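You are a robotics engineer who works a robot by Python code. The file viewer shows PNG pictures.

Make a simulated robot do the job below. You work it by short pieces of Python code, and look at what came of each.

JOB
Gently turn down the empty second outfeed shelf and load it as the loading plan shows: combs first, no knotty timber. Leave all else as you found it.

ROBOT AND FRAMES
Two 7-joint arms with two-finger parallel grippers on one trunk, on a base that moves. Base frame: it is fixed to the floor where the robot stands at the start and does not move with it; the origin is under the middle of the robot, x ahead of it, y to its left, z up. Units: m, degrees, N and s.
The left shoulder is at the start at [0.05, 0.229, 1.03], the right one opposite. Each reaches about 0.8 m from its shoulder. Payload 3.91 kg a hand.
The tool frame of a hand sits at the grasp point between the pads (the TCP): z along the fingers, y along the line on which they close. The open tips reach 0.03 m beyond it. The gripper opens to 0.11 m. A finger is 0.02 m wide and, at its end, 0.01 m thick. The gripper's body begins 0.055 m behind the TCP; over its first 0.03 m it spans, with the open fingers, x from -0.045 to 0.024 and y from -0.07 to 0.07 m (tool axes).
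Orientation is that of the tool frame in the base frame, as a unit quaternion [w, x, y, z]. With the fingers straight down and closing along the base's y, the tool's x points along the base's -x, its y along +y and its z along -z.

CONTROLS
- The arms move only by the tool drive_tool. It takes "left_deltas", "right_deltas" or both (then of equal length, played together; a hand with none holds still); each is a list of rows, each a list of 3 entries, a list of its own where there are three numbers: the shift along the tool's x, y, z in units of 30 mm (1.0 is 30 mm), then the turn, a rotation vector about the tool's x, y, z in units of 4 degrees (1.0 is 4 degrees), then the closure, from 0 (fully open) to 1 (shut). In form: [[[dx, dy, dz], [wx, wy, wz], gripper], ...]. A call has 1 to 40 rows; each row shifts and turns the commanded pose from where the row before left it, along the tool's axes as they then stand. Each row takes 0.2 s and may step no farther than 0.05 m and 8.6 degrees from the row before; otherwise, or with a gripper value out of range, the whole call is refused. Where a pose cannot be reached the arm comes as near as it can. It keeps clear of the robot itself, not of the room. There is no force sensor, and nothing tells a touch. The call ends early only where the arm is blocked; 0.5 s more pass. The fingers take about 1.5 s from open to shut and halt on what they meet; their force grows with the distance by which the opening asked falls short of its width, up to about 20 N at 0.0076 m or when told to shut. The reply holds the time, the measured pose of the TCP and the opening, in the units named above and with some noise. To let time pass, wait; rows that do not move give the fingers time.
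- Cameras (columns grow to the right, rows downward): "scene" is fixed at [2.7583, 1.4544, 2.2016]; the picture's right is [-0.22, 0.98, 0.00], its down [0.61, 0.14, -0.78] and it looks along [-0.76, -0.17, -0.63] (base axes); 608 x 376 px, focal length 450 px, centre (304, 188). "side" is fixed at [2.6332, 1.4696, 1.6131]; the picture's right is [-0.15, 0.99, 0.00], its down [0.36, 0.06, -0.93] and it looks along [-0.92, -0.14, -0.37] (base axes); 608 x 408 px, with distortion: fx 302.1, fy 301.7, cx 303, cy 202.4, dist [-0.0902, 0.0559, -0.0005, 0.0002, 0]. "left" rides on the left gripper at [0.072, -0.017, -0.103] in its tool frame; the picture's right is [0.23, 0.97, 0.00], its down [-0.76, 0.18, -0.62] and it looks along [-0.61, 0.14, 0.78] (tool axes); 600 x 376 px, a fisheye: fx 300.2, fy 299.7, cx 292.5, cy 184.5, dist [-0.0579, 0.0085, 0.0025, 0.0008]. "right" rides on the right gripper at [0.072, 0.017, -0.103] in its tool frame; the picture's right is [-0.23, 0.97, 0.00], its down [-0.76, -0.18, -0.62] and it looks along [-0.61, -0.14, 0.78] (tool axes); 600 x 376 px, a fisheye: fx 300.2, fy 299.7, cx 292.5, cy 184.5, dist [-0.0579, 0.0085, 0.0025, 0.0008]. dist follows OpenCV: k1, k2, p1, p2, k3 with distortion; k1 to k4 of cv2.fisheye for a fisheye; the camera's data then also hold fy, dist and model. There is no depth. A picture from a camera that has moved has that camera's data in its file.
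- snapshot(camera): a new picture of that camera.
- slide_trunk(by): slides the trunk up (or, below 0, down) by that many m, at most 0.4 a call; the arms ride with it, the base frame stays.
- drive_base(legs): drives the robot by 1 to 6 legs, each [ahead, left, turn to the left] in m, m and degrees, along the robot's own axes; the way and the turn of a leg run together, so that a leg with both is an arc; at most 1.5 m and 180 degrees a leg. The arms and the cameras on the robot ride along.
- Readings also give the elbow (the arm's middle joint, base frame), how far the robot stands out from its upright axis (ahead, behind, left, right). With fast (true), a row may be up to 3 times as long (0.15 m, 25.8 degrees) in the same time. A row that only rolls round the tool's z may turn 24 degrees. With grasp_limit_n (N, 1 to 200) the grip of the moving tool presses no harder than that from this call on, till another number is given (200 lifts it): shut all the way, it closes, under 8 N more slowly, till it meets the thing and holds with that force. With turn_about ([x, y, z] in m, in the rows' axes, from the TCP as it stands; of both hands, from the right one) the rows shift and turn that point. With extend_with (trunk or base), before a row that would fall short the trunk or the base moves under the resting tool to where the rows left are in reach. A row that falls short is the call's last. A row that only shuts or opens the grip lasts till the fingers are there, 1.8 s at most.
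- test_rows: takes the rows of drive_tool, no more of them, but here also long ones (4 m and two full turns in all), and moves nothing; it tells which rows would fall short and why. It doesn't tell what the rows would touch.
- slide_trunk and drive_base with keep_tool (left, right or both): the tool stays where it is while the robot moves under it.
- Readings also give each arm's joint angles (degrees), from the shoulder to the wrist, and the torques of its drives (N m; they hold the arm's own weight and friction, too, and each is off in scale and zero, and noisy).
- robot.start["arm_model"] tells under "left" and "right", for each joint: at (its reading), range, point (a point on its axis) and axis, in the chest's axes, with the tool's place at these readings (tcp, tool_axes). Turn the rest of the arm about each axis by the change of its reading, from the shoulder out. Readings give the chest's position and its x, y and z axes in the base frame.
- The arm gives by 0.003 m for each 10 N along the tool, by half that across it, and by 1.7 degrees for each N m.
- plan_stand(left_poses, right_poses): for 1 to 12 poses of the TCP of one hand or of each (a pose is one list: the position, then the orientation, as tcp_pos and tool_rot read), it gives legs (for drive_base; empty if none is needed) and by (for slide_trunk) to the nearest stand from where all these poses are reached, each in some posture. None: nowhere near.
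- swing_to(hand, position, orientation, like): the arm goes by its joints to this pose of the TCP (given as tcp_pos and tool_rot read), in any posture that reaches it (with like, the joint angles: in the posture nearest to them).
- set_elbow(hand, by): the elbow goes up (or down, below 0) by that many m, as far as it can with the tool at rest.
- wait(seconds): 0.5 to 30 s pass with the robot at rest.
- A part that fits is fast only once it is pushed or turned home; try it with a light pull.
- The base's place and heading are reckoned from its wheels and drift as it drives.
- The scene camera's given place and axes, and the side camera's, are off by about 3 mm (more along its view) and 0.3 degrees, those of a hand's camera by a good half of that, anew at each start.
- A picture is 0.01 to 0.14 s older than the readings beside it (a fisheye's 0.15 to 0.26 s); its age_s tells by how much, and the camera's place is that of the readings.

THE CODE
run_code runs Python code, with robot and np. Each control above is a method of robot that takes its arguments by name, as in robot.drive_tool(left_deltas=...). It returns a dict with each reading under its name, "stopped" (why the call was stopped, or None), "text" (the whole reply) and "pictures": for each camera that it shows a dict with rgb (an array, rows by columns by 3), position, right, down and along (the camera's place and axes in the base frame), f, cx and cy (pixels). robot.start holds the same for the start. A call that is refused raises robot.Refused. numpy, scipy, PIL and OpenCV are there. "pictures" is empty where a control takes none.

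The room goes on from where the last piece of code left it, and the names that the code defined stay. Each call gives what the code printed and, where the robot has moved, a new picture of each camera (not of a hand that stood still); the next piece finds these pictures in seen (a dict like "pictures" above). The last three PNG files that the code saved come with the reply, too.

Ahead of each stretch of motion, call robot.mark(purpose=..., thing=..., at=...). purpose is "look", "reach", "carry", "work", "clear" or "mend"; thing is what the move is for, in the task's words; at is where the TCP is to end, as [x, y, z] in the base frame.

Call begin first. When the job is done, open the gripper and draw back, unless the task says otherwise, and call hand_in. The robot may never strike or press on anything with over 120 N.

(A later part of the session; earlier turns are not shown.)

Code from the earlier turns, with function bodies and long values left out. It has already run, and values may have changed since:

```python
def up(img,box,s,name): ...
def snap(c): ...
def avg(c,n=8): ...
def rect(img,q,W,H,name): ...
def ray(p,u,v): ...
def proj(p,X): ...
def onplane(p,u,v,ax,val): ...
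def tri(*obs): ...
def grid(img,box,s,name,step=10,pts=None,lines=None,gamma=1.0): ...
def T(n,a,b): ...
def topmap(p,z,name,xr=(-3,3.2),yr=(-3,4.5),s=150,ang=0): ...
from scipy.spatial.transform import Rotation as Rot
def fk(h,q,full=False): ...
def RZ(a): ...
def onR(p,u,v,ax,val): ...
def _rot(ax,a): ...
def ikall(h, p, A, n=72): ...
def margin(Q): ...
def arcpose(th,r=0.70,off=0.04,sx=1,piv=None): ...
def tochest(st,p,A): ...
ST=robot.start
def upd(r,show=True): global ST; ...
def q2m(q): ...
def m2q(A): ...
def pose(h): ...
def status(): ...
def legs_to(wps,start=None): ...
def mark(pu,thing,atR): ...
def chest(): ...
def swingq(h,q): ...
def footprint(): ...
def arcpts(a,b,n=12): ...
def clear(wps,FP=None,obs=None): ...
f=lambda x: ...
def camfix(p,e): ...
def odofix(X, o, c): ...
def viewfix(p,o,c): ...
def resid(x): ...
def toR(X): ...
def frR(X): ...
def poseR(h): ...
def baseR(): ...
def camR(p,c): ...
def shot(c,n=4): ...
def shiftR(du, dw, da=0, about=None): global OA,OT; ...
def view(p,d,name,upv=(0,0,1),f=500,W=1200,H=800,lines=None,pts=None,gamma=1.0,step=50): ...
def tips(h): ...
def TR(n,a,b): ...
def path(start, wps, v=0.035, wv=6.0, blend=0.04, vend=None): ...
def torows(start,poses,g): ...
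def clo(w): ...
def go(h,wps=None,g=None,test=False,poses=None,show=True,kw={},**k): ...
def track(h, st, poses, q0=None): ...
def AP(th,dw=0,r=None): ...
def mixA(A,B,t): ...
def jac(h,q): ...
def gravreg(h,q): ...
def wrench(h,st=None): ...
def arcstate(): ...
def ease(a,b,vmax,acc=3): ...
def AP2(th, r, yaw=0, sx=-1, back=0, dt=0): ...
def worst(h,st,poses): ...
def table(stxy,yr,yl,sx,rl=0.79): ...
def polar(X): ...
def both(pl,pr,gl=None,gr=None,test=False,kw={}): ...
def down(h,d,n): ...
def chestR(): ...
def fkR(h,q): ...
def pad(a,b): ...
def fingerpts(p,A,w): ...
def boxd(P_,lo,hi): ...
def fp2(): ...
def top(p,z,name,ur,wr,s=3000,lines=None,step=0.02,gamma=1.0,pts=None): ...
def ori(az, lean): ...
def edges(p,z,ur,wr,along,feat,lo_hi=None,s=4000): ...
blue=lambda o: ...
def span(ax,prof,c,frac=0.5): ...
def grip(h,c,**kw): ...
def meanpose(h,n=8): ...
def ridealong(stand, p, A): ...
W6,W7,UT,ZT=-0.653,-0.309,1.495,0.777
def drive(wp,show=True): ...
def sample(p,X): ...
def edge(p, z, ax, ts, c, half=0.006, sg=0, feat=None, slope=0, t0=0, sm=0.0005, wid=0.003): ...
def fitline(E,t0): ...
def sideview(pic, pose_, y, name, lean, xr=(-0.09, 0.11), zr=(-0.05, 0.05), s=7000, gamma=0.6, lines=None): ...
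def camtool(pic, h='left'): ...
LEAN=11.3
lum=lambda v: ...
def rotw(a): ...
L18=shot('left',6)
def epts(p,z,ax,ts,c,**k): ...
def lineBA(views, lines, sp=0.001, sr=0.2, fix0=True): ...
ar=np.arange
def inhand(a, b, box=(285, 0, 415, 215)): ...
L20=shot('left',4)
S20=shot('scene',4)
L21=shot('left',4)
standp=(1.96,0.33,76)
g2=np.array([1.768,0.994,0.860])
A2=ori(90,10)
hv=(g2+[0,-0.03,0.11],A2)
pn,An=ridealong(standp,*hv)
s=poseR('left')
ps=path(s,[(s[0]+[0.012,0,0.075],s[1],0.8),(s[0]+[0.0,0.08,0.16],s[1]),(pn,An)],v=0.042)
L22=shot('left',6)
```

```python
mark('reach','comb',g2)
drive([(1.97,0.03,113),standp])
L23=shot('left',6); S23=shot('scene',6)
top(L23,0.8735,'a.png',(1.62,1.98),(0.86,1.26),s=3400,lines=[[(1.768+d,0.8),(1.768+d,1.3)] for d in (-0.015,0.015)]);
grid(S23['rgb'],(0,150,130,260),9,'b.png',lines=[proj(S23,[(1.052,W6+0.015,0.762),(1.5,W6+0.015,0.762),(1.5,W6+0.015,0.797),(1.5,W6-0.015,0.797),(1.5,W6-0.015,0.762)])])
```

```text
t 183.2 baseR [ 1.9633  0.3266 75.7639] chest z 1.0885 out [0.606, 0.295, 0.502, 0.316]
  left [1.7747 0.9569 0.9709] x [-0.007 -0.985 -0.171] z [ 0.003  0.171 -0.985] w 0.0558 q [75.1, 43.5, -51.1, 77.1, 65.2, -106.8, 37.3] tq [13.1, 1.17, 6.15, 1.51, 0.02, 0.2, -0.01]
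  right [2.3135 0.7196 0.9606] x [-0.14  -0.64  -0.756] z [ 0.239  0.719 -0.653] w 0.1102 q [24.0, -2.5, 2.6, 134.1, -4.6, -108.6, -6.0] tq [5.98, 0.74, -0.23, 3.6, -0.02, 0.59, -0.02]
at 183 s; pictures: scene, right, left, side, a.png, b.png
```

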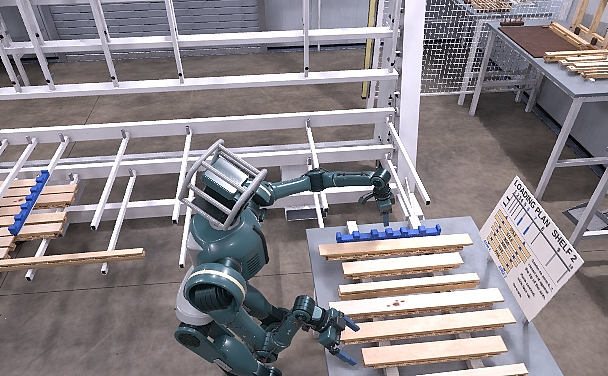

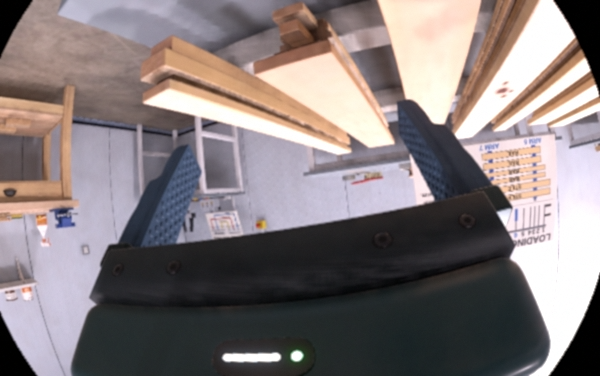

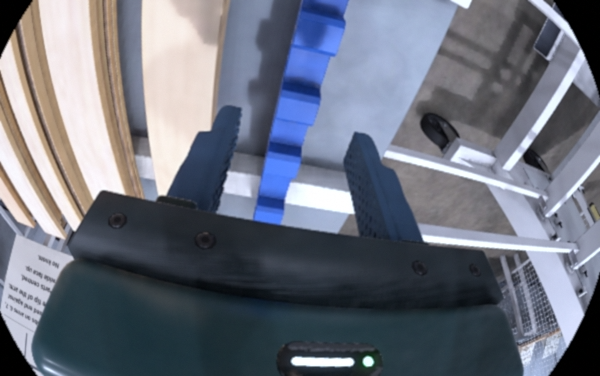

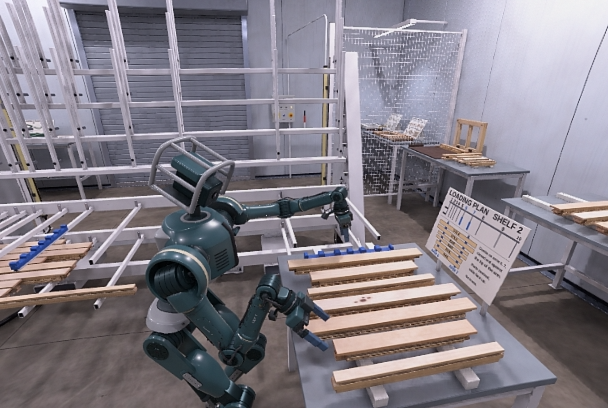

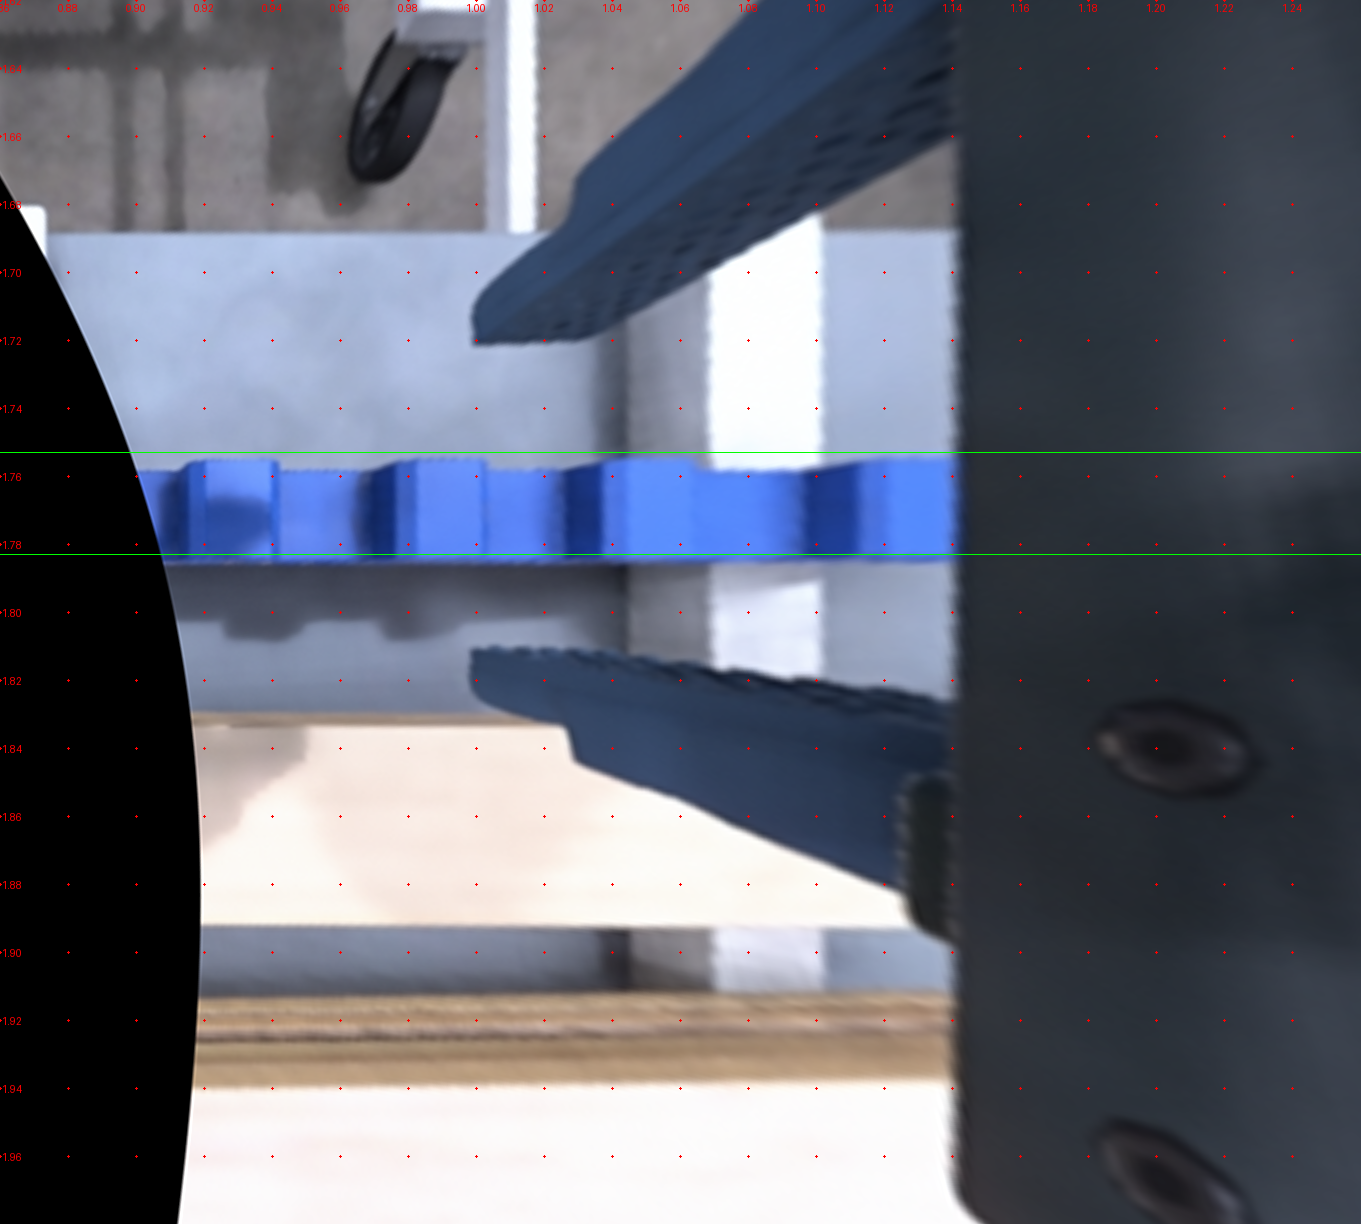

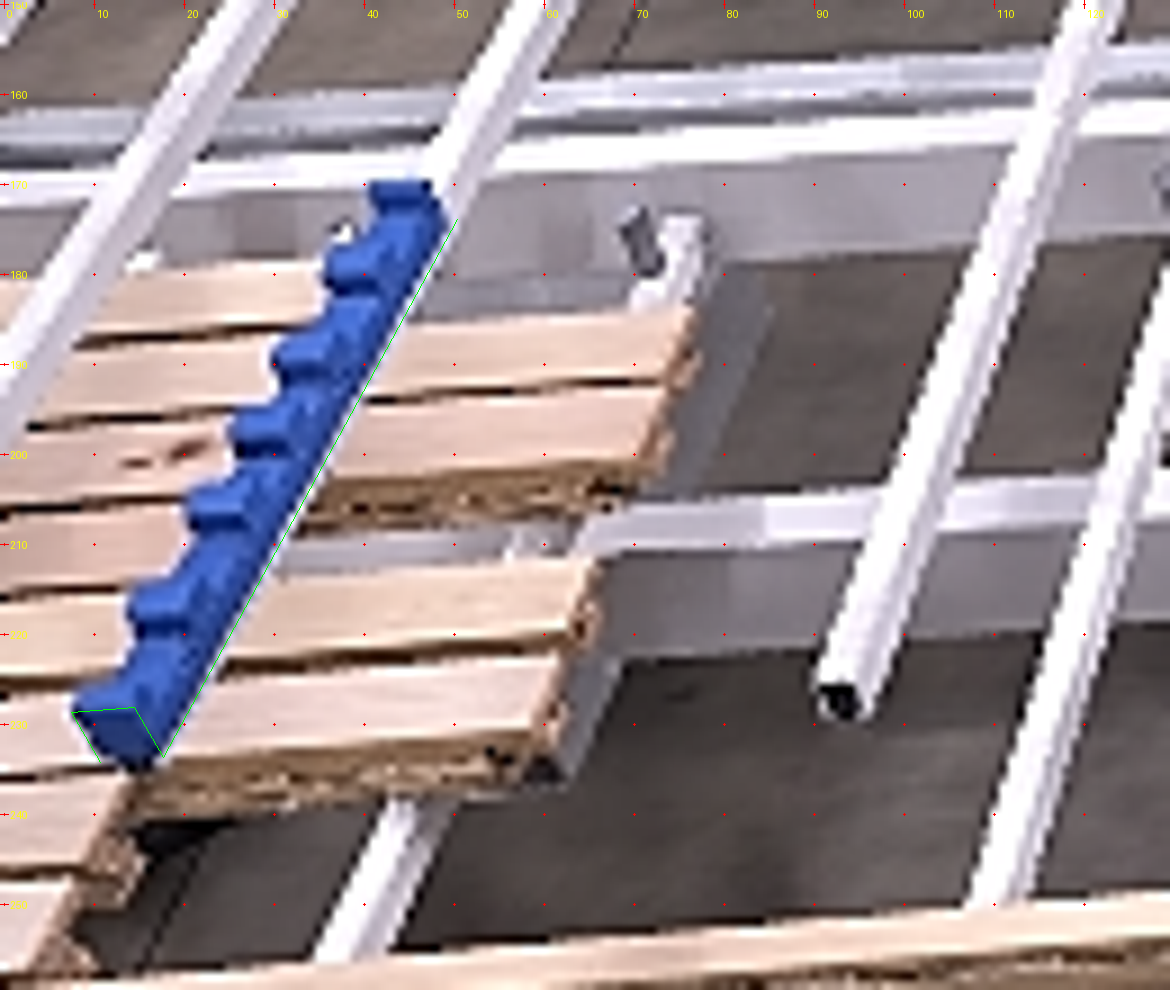

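```python
R23=shot('right',10)
view(R23,np.array([2.0,1.33,1.03])-R23['position'],'a.png',f=2200,W=1300,H=1000,step=0)
view(R23,np.array([2.40,0.80,0.86])-R23['position'],'b.png',f=900,W=1300,H=800,step=50)
g2=np.array([1.770,0.993,0.860]); A2=ori(90.1,10)
s=poseR('left'); ps=path(s,[(g2+[0,-0.008,0.045],A2),(g2,A2,0.6)],v=0.03)
r=go('left',poses=ps); grip('left',1.0); pick2=poseR('left'); L24=shot('left',4); print(toR(ST['left_elbow']))
sideview(L24,camtool(L24),0.015,'c.png',10);
```

```text
t 185.7 baseR [ 1.9667  0.325  75.4639] chest z 1.0885 out [0.639, 0.295, 0.486, 0.316]
  left [1.7707 0.9944 0.8608] x [ 0.    -0.985 -0.171] z [ 0.005  0.171 -0.985] w 0.0558 q [66.5, 39.7, -53.2, 65.7, 59.6, -92.5, 31.2] tq [13.67, 2.07, 6.24, 2.54, 0.05, 0.1, 0.03]
  right [2.3137 0.7198 0.9606] x [-0.14  -0.64  -0.756] z [ 0.239  0.719 -0.653] w 0.1102 q [24.0, -2.5, 2.6, 134.1, -4.6, -108.6, -6.0] tq [6.19, 0.18, -0.41, 3.35, 0.05, 0.6, -0.05]
  miss [0.0007 0.0014 0.0008] ang [-0.18 -0.29 -0.13] 
  grip 0.0299
[1.6287 0.7051 0.9999]
at 187 s; pictures: scene, left, side, a.png, b.png, c.png
```

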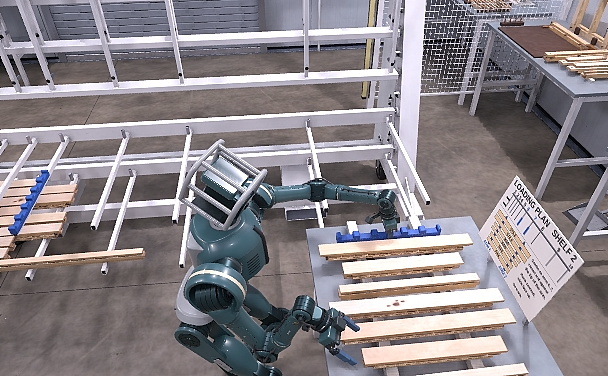

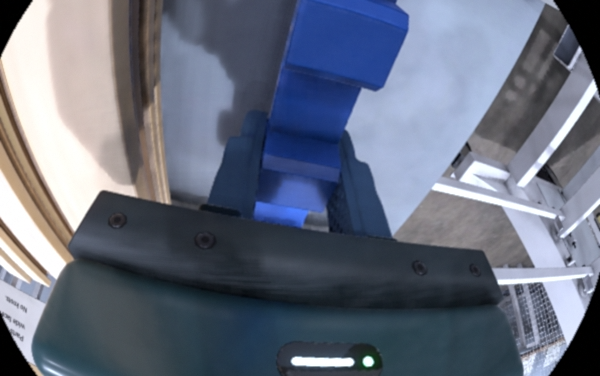

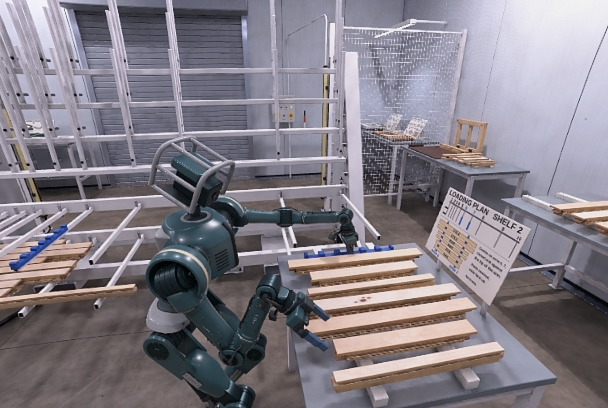

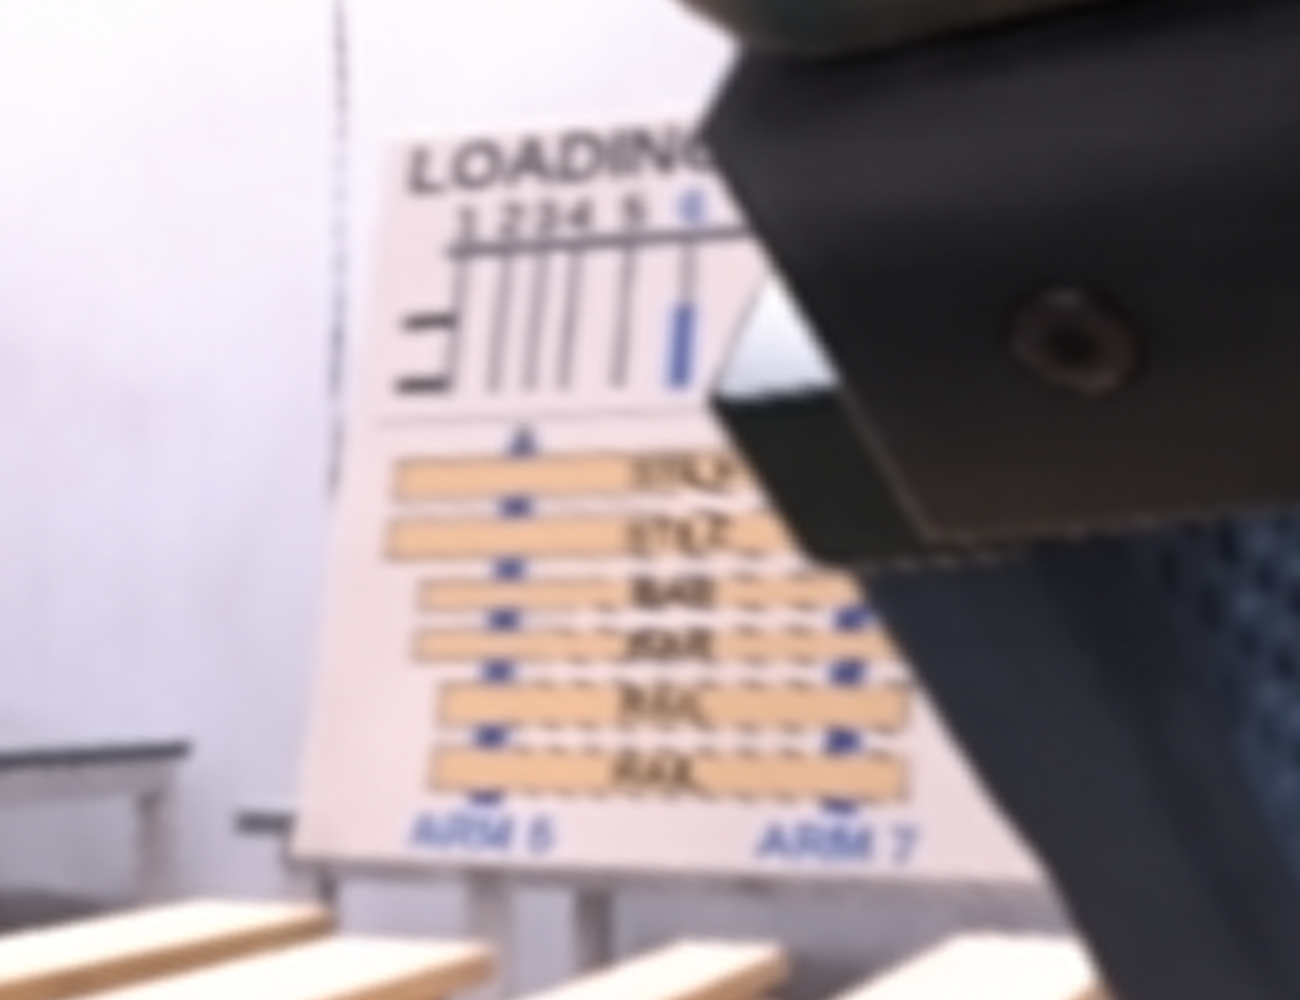

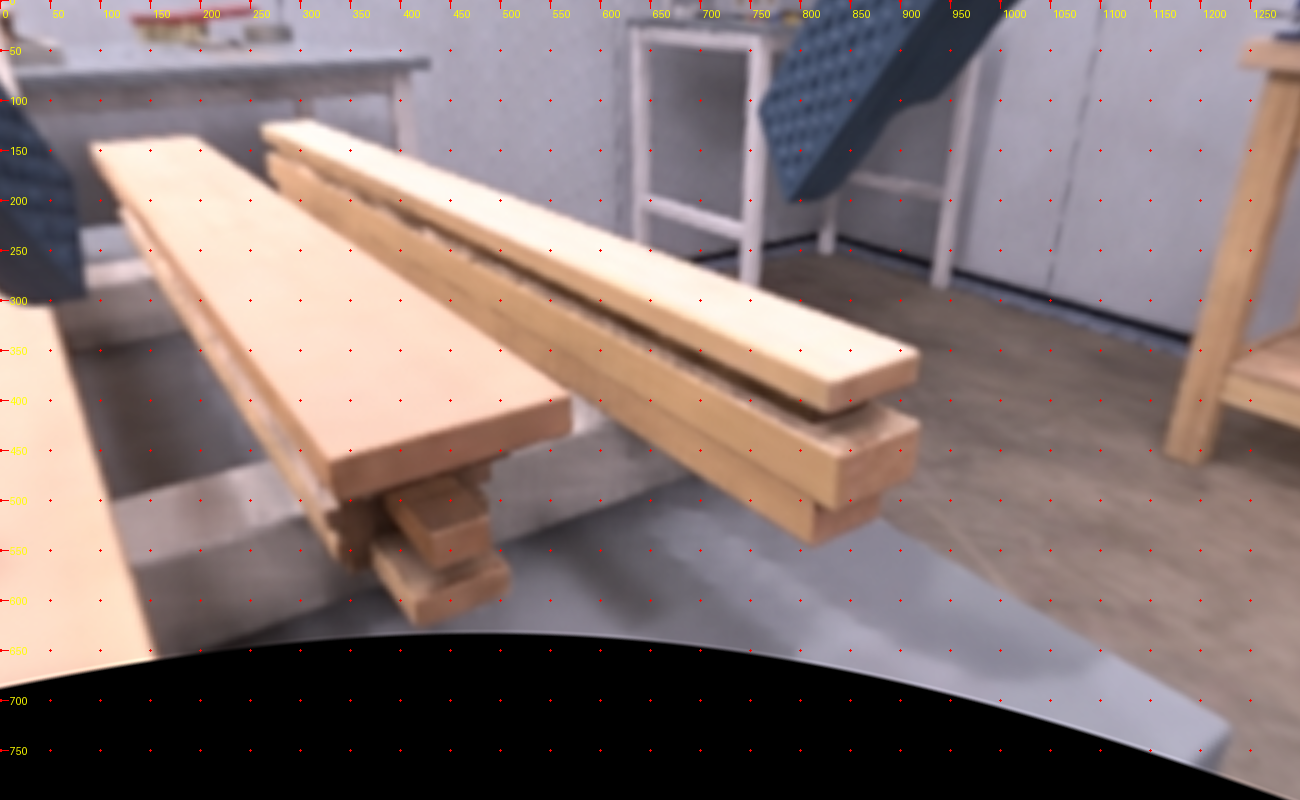

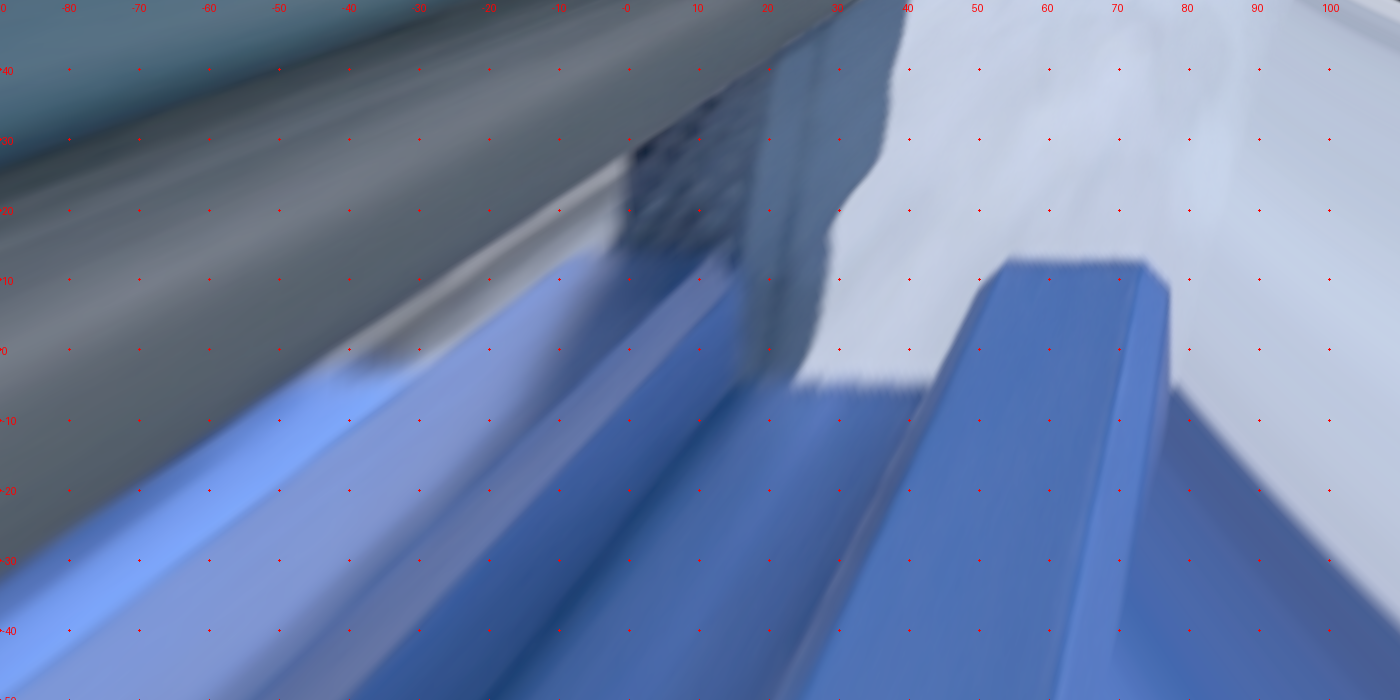

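```python
mark('carry','comb',[1.275,W7,0.789])
s=poseR('left'); r=go('left',[(s[0]+[0,0,0.075],s[1])],v=0.025,show=False); print(toR(ST['left_elbow']))
def stand_for(p,az_now,az_then):
    b=baseR(); da=az_then-az_now; d=RZ(da)@(poseR('left')[0]-[b[0],b[1],0]); return (p[0]-d[0],p[1]-d[1],b[2]+da)
stand7=stand_for((1.30,W7-0.06),90.1,180); print(stand7)
drive([(1.99,0.06,120),stand7])
L25=shot('left',6); print(inhand(L24,L25))
top(L25,ZT,'a.png',(0.9,1.42),(-0.75,0.12),s=1700,step=0.05,lines=[[(0.7,w+d),(1.495,w+d)] for w in (W6,W7,0.058) for d in (-0.01,0.01)]);
```

```text
miss [ 0.0017 -0.0015 -0.0015] ang [ 0.07 -0.09 -0.07] 
[1.631  0.713  1.0334]
(np.float64(1.9682330483919737), np.float64(-0.17591068637345456), np.float64(165.36390980970498))
t 193.0 baseR [   1.9649   -0.1771 -193.9361] chest z 1.0872 out [0.64, 0.295, 0.485, 0.316]
  left [ 1.3001 -0.3734  0.9352] x [ 0.985  0.005 -0.17 ] z [-0.17  -0.005 -0.985] w 0.0299 q [75.0, 39.7, -53.7, 65.9, 62.1, -100.4, 31.5] tq [15.28, 1.01, 6.21, 1.96, -0.14, 0.17, 0.08]
  right [1.5731 0.1707 0.959 ] x [ 0.641 -0.139 -0.755] z [-0.719  0.235 -0.654] w 0.1102 q [24.2, -2.5, 2.6, 134.1, -4.6, -108.8, -6.0] tq [5.99, -0.56, -0.14, 3.73, 0.2, 0.58, -0.04]
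[1.01 0.16]
at 193 s; pictures: scene, right, left, side, a.png
```

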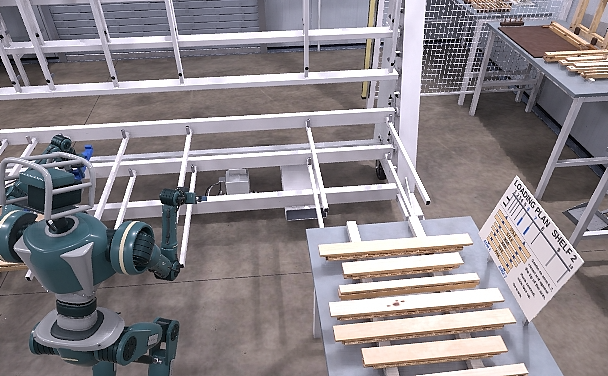

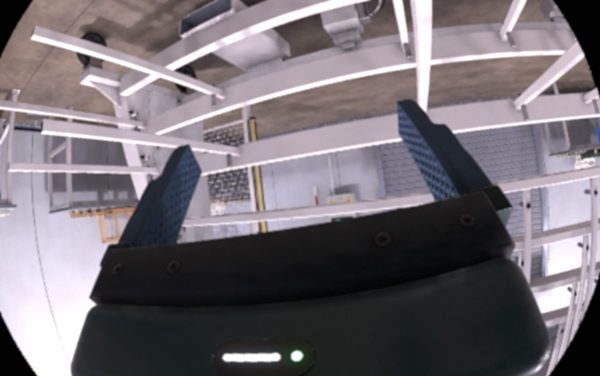

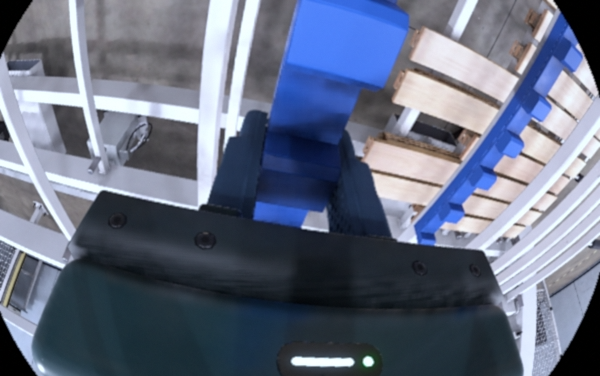

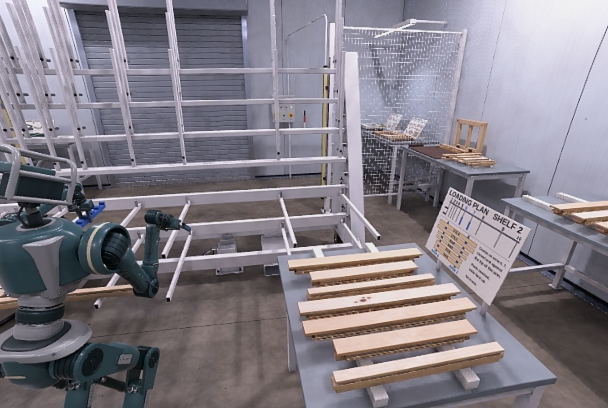

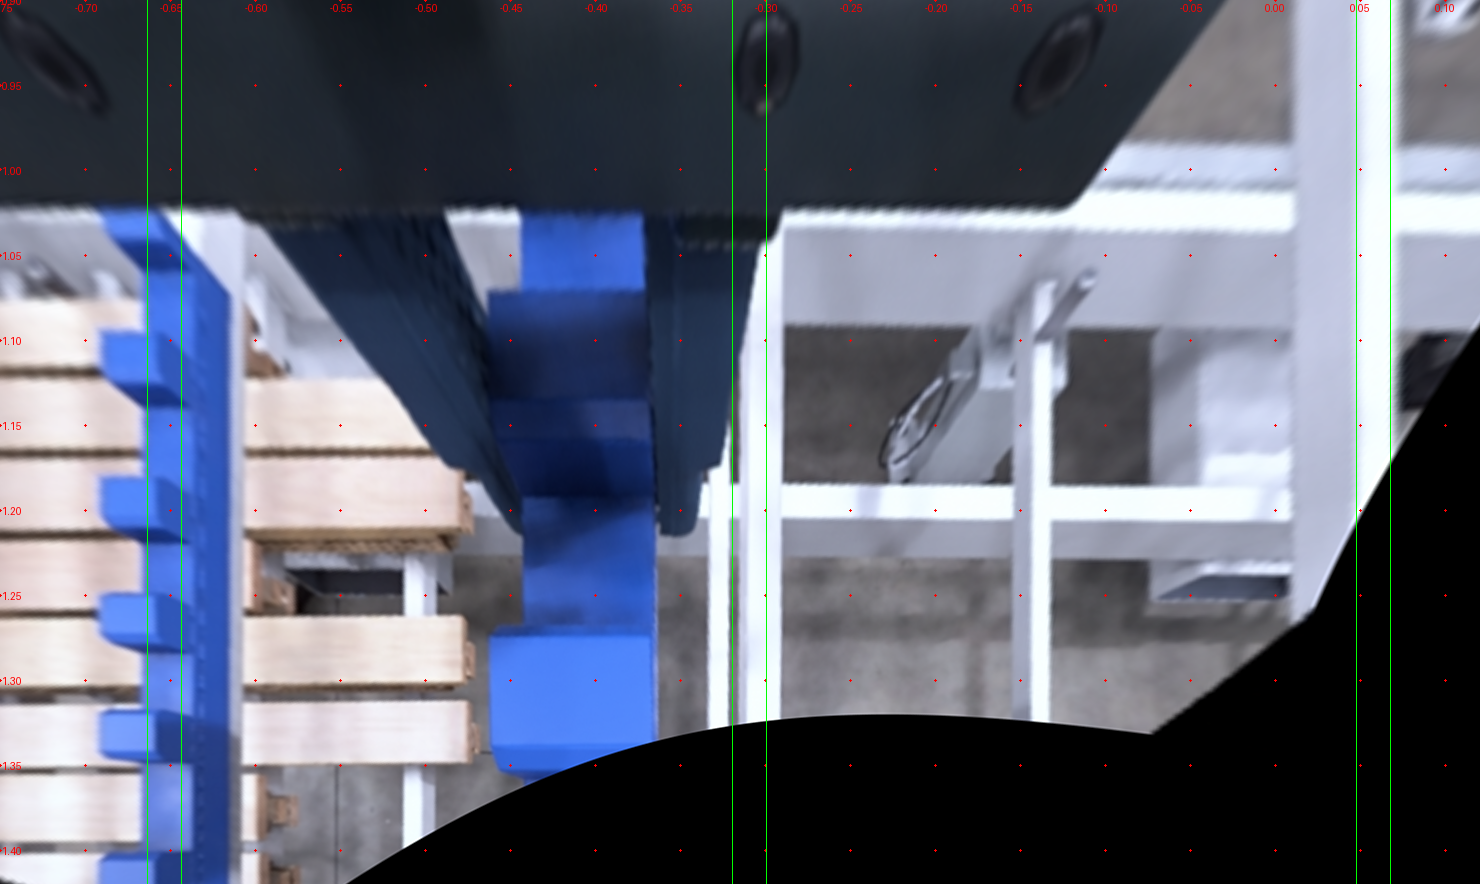

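```python
e1=fitline(edge(L25,ZT,0,np.r_[ar(1.10,1.18,0.005),ar(1.235,1.32,0.005)],-0.2905,half=0.004,sg=-1),1.28); print('arm7 +',e1)
print('arm8 near bottom',fitline(edge(L25,ZT-0.03,0,np.r_[ar(0.82,0.92,0.01),ar(1.04,1.13,0.01)],0.058,half=0.012,sg=1,sm=0.001),1.28))
print('comb1 bottom edge',fitline(edge(L25,0.762,0,ar(1.07,1.42,0.006),-0.630,half=0.007,feat=blue,sg=-1),1.28))
top(L25,0.7985,'a.png',(1.02,1.46),(-0.72,-0.56),s=3000,step=0.02);
```

```text
arm7 + (-0.2909, -0.496, 0.14, 33, 33)
arm8 near bottom (0.05888, 0.469, 0.48, 17, 20)
comb1 bottom edge (-0.63109, -0.066, 0.13, 53, 59)
at 193 s; pictures: a.png
```

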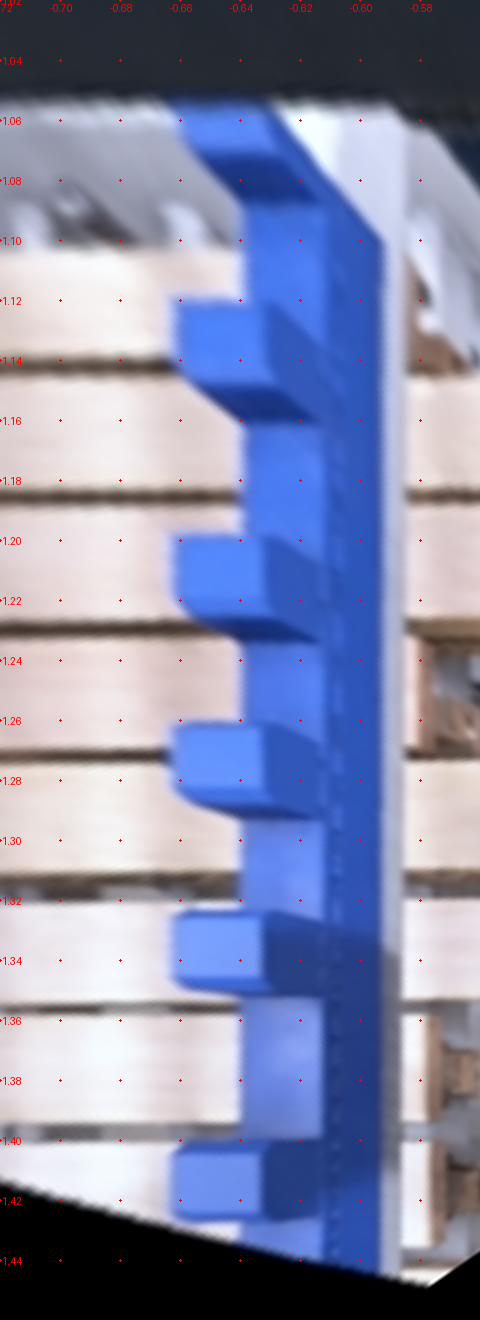

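```python
shiftR(0.003,-0.008,0.35,about=(1.28,-0.301))
s=poseR('left'); tgt=(np.array([1.295,W7-0.056,0.830]),ori(180,9.8))
r=go('left',[tgt],v=0.028)
L26=shot('left',10); p,A=camtool(L26); print(L26['position'],p,A[:,0],A[:,1])
top(L26,ZT,'a.png',(1.1,1.45),(-0.55,-0.15),s=3300,step=0.02,lines=[[(0.7,w+d),(1.495,w+d)] for w in (W6,W7) for d in (-0.01,0.01)]);
sideview(L26,(p,A),0.015,'b.png',10);
```

```text
t 195.4 baseR [   1.9673   -0.1813 -193.5861] chest z 1.0872 out [0.653, 0.295, 0.466, 0.316]
  left [ 1.2942 -0.3646  0.8303] x [ 0.985  0.003 -0.17 ] z [-0.17  -0.003 -0.985] w 0.0299 q [65.9, 35.5, -55.2, 60.3, 57.9, -88.5, 30.5] tq [16.03, 1.46, 6.03, 2.55, -0.02, 0.24, -0.01]
  right [1.5724 0.1631 0.9601] x [ 0.642 -0.135 -0.755] z [-0.721  0.23  -0.654] w 0.1102 q [24.2, -2.5, 2.6, 134.1, -4.6, -108.8, -6.0] tq [6.34, 0.05, -0.45, 3.86, 0.13, 0.57, -0.07]
  miss [-0.0008  0.0004  0.0003] ang [-0.15 -0.02  0.2 ] 
[ 1.384  -0.3469  0.919 ] [ 1.2956 -0.3644  0.8297] [ 0.9856  0.0032 -0.1692] [ 0.0037 -0.9999  0.0022]
at 195 s; pictures: scene, left, side, a.png, b.png
```

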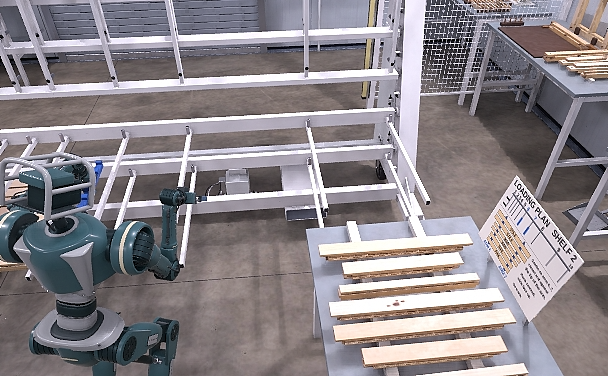

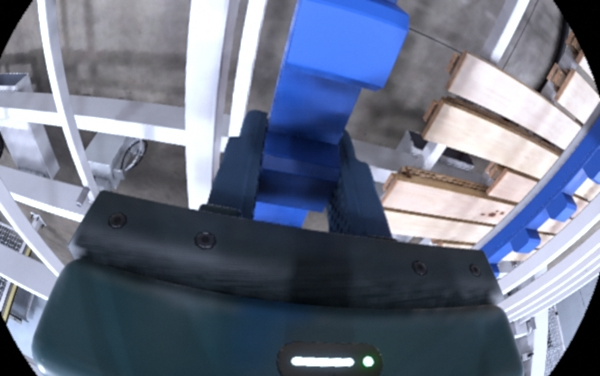

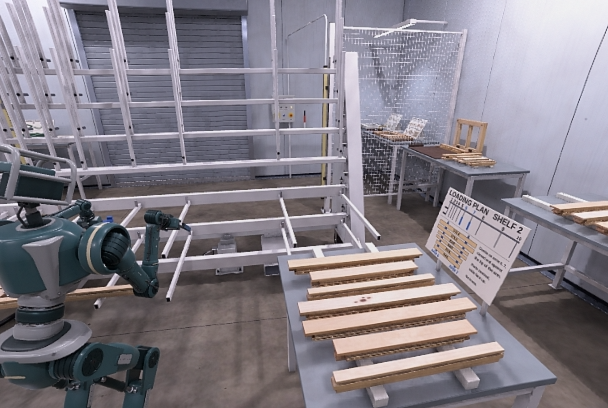

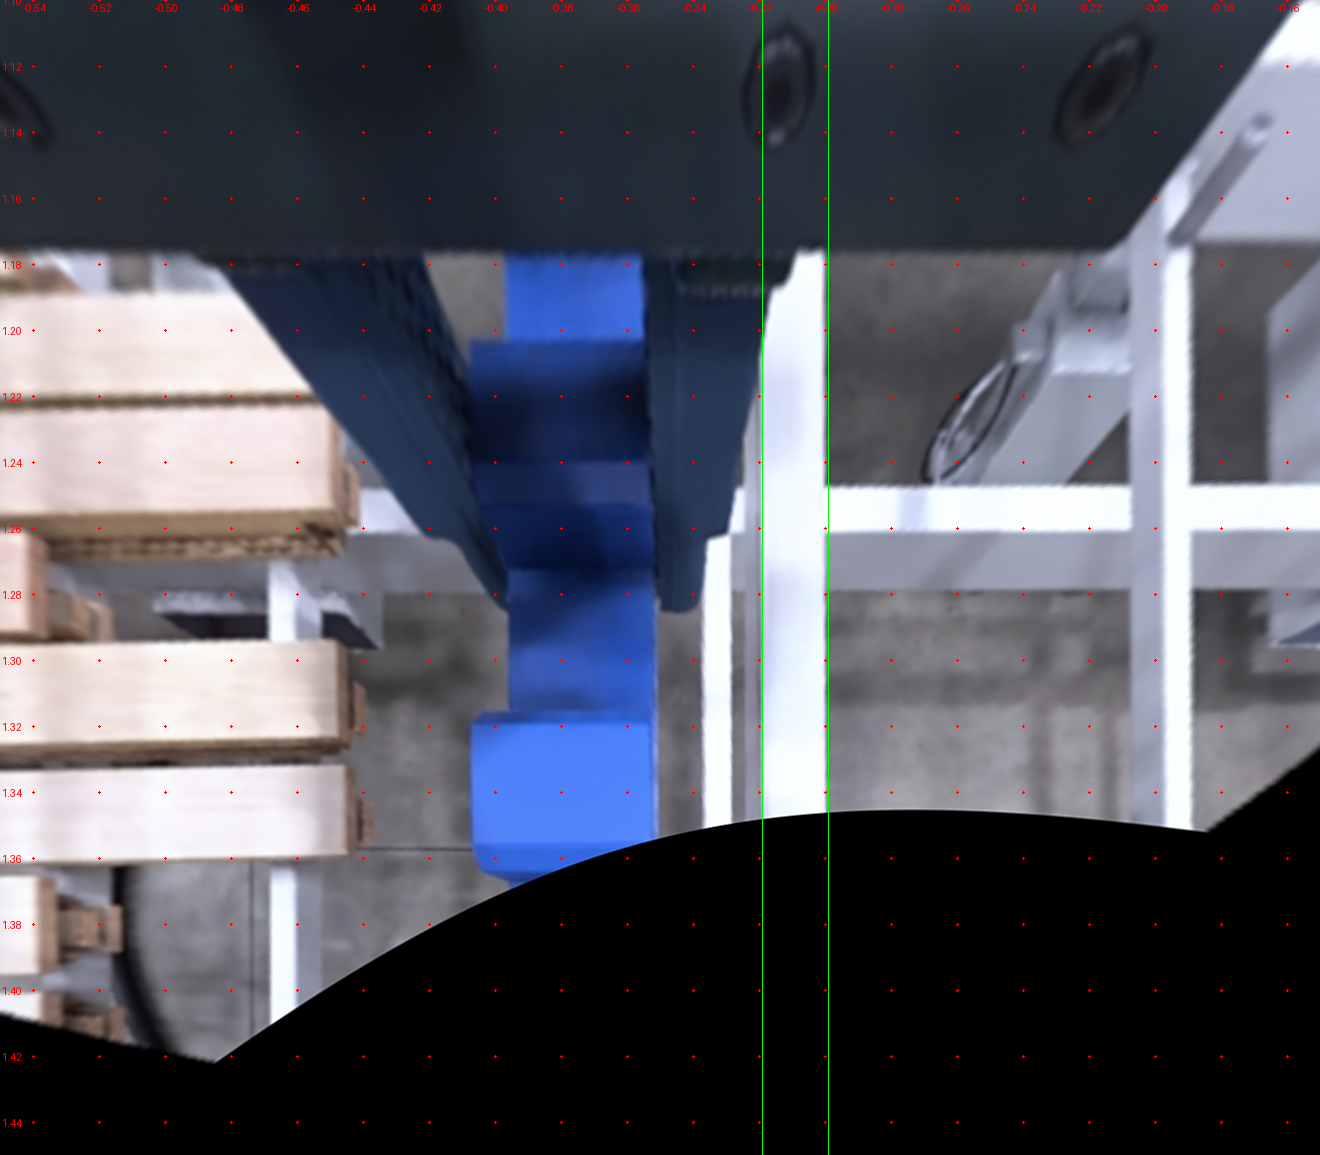

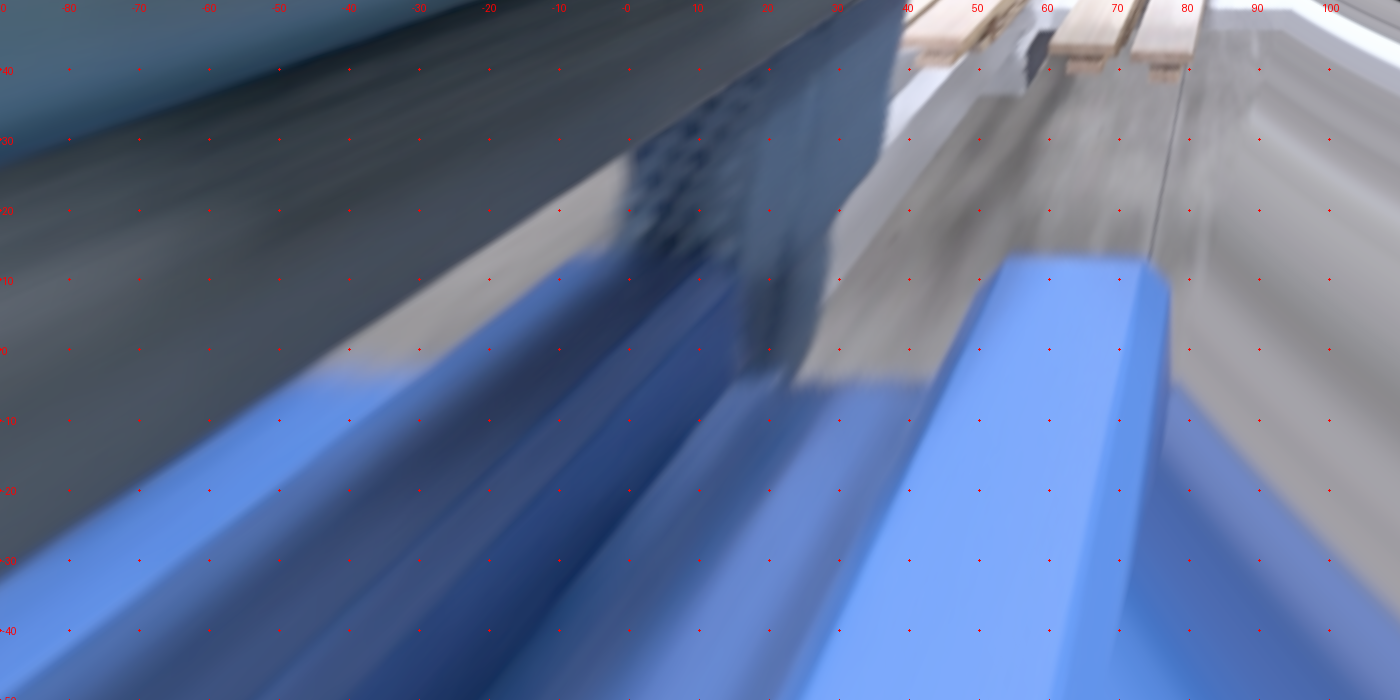

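```python
print('tube + top',fitline(edge(L26,ZT,0,np.r_[ar(1.183,1.24,0.004),ar(1.285,1.34,0.004)],-0.2998,half=0.003,sg=-1),1.295))
print('tube - top',fitline(edge(L26,ZT,0,ar(1.225,1.34,0.004),-0.3195,half=0.002,sg=1),1.295))
print('tube - bottom',fitline(edge(L26,ZT-0.03,0,ar(1.265,1.335,0.004),-0.3195,half=0.003,sg=1),1.295))
zd=p[2]-0.007
print('deck -',fitline(edge(L26,zd,0,np.r_[ar(1.246,1.258,0.001),ar(1.318,1.333,0.001)],-0.380,half=0.002,wid=0.001,sm=0.0002,feat=blue,sg=1),1.295))
print('bottom +',fitline(edge(L26,zd-0.02,0,ar(1.305,1.355,0.001),-0.350,half=0.002,wid=0.001,sm=0.0002,feat=blue,sg=-1),1.295))
```

```text
tube + top (-0.30011, 0.159, 0.06, 26, 29)
tube - top (-0.31932, 0.101, 0.06, 29, 29)
tube - bottom (-0.31965, 0.266, 0.07, 17, 18)
deck - (-0.38048, 0.437, 0.07, 28, 28)
bottom + (-0.35062, 0.552, 0.05, 48, 51)
at 195 s; pictures: none, as the robot has not moved
```

```python
ref=poseR('left'); refc=camtool(L26)
Ah=RZ(-0.33)@rotw(-1.2)@ref[1]; hov=(ref[0]+[0,0.0559,-0.014],Ah)
ps=path(ref,[(ref[0]+[0,0.0559,-0.002],Ah),(*hov,0.5)],v=0.018)
r=go('left',poses=ps)
L27=shot('left',6); c=camtool(L27); print('cam based move',c[0]-refc[0],Rot.from_matrix(c[1]@refc[1].T).as_rotvec(degrees=True))
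top(L26,0.549,'a.png',(0.75,1.45),(-0.8,0.3),s=1300,step=0.05); top(L27,0.549,'b.png',(0.75,1.45),(-0.8,0.3),s=1300,step=0.05);
```

```text
t 197.2 baseR [   1.9673   -0.1813 -193.5861] chest z 1.0872 out [0.666, 0.295, 0.431, 0.316]
  left [ 1.2951 -0.3099  0.8161] x [ 0.988 -0.005 -0.151] z [-0.151  0.001 -0.988] w 0.0299 q [66.5, 28.0, -56.2, 55.8, 55.8, -88.1, 33.2] tq [15.84, 1.67, 5.83, 2.91, -0.06, 0.27, -0.1]
  right [1.5724 0.1631 0.9601] x [ 0.642 -0.135 -0.755] z [-0.721  0.23  -0.654] w 0.1102 q [24.2, -2.5, 2.6, 134.1, -4.6, -108.8, -6.1] tq [6.11, -0.24, -0.32, 3.66, 0.02, 0.58, 0.02]
  miss [ 0.0009 -0.0012 -0.0002] ang [ 0.14  0.13 -0.15] 
cam based move [ 0.0001  0.0553 -0.0139] [ 0.2908 -1.0261 -0.5576]
at 197 s; pictures: scene, left, side, a.png, b.png
```

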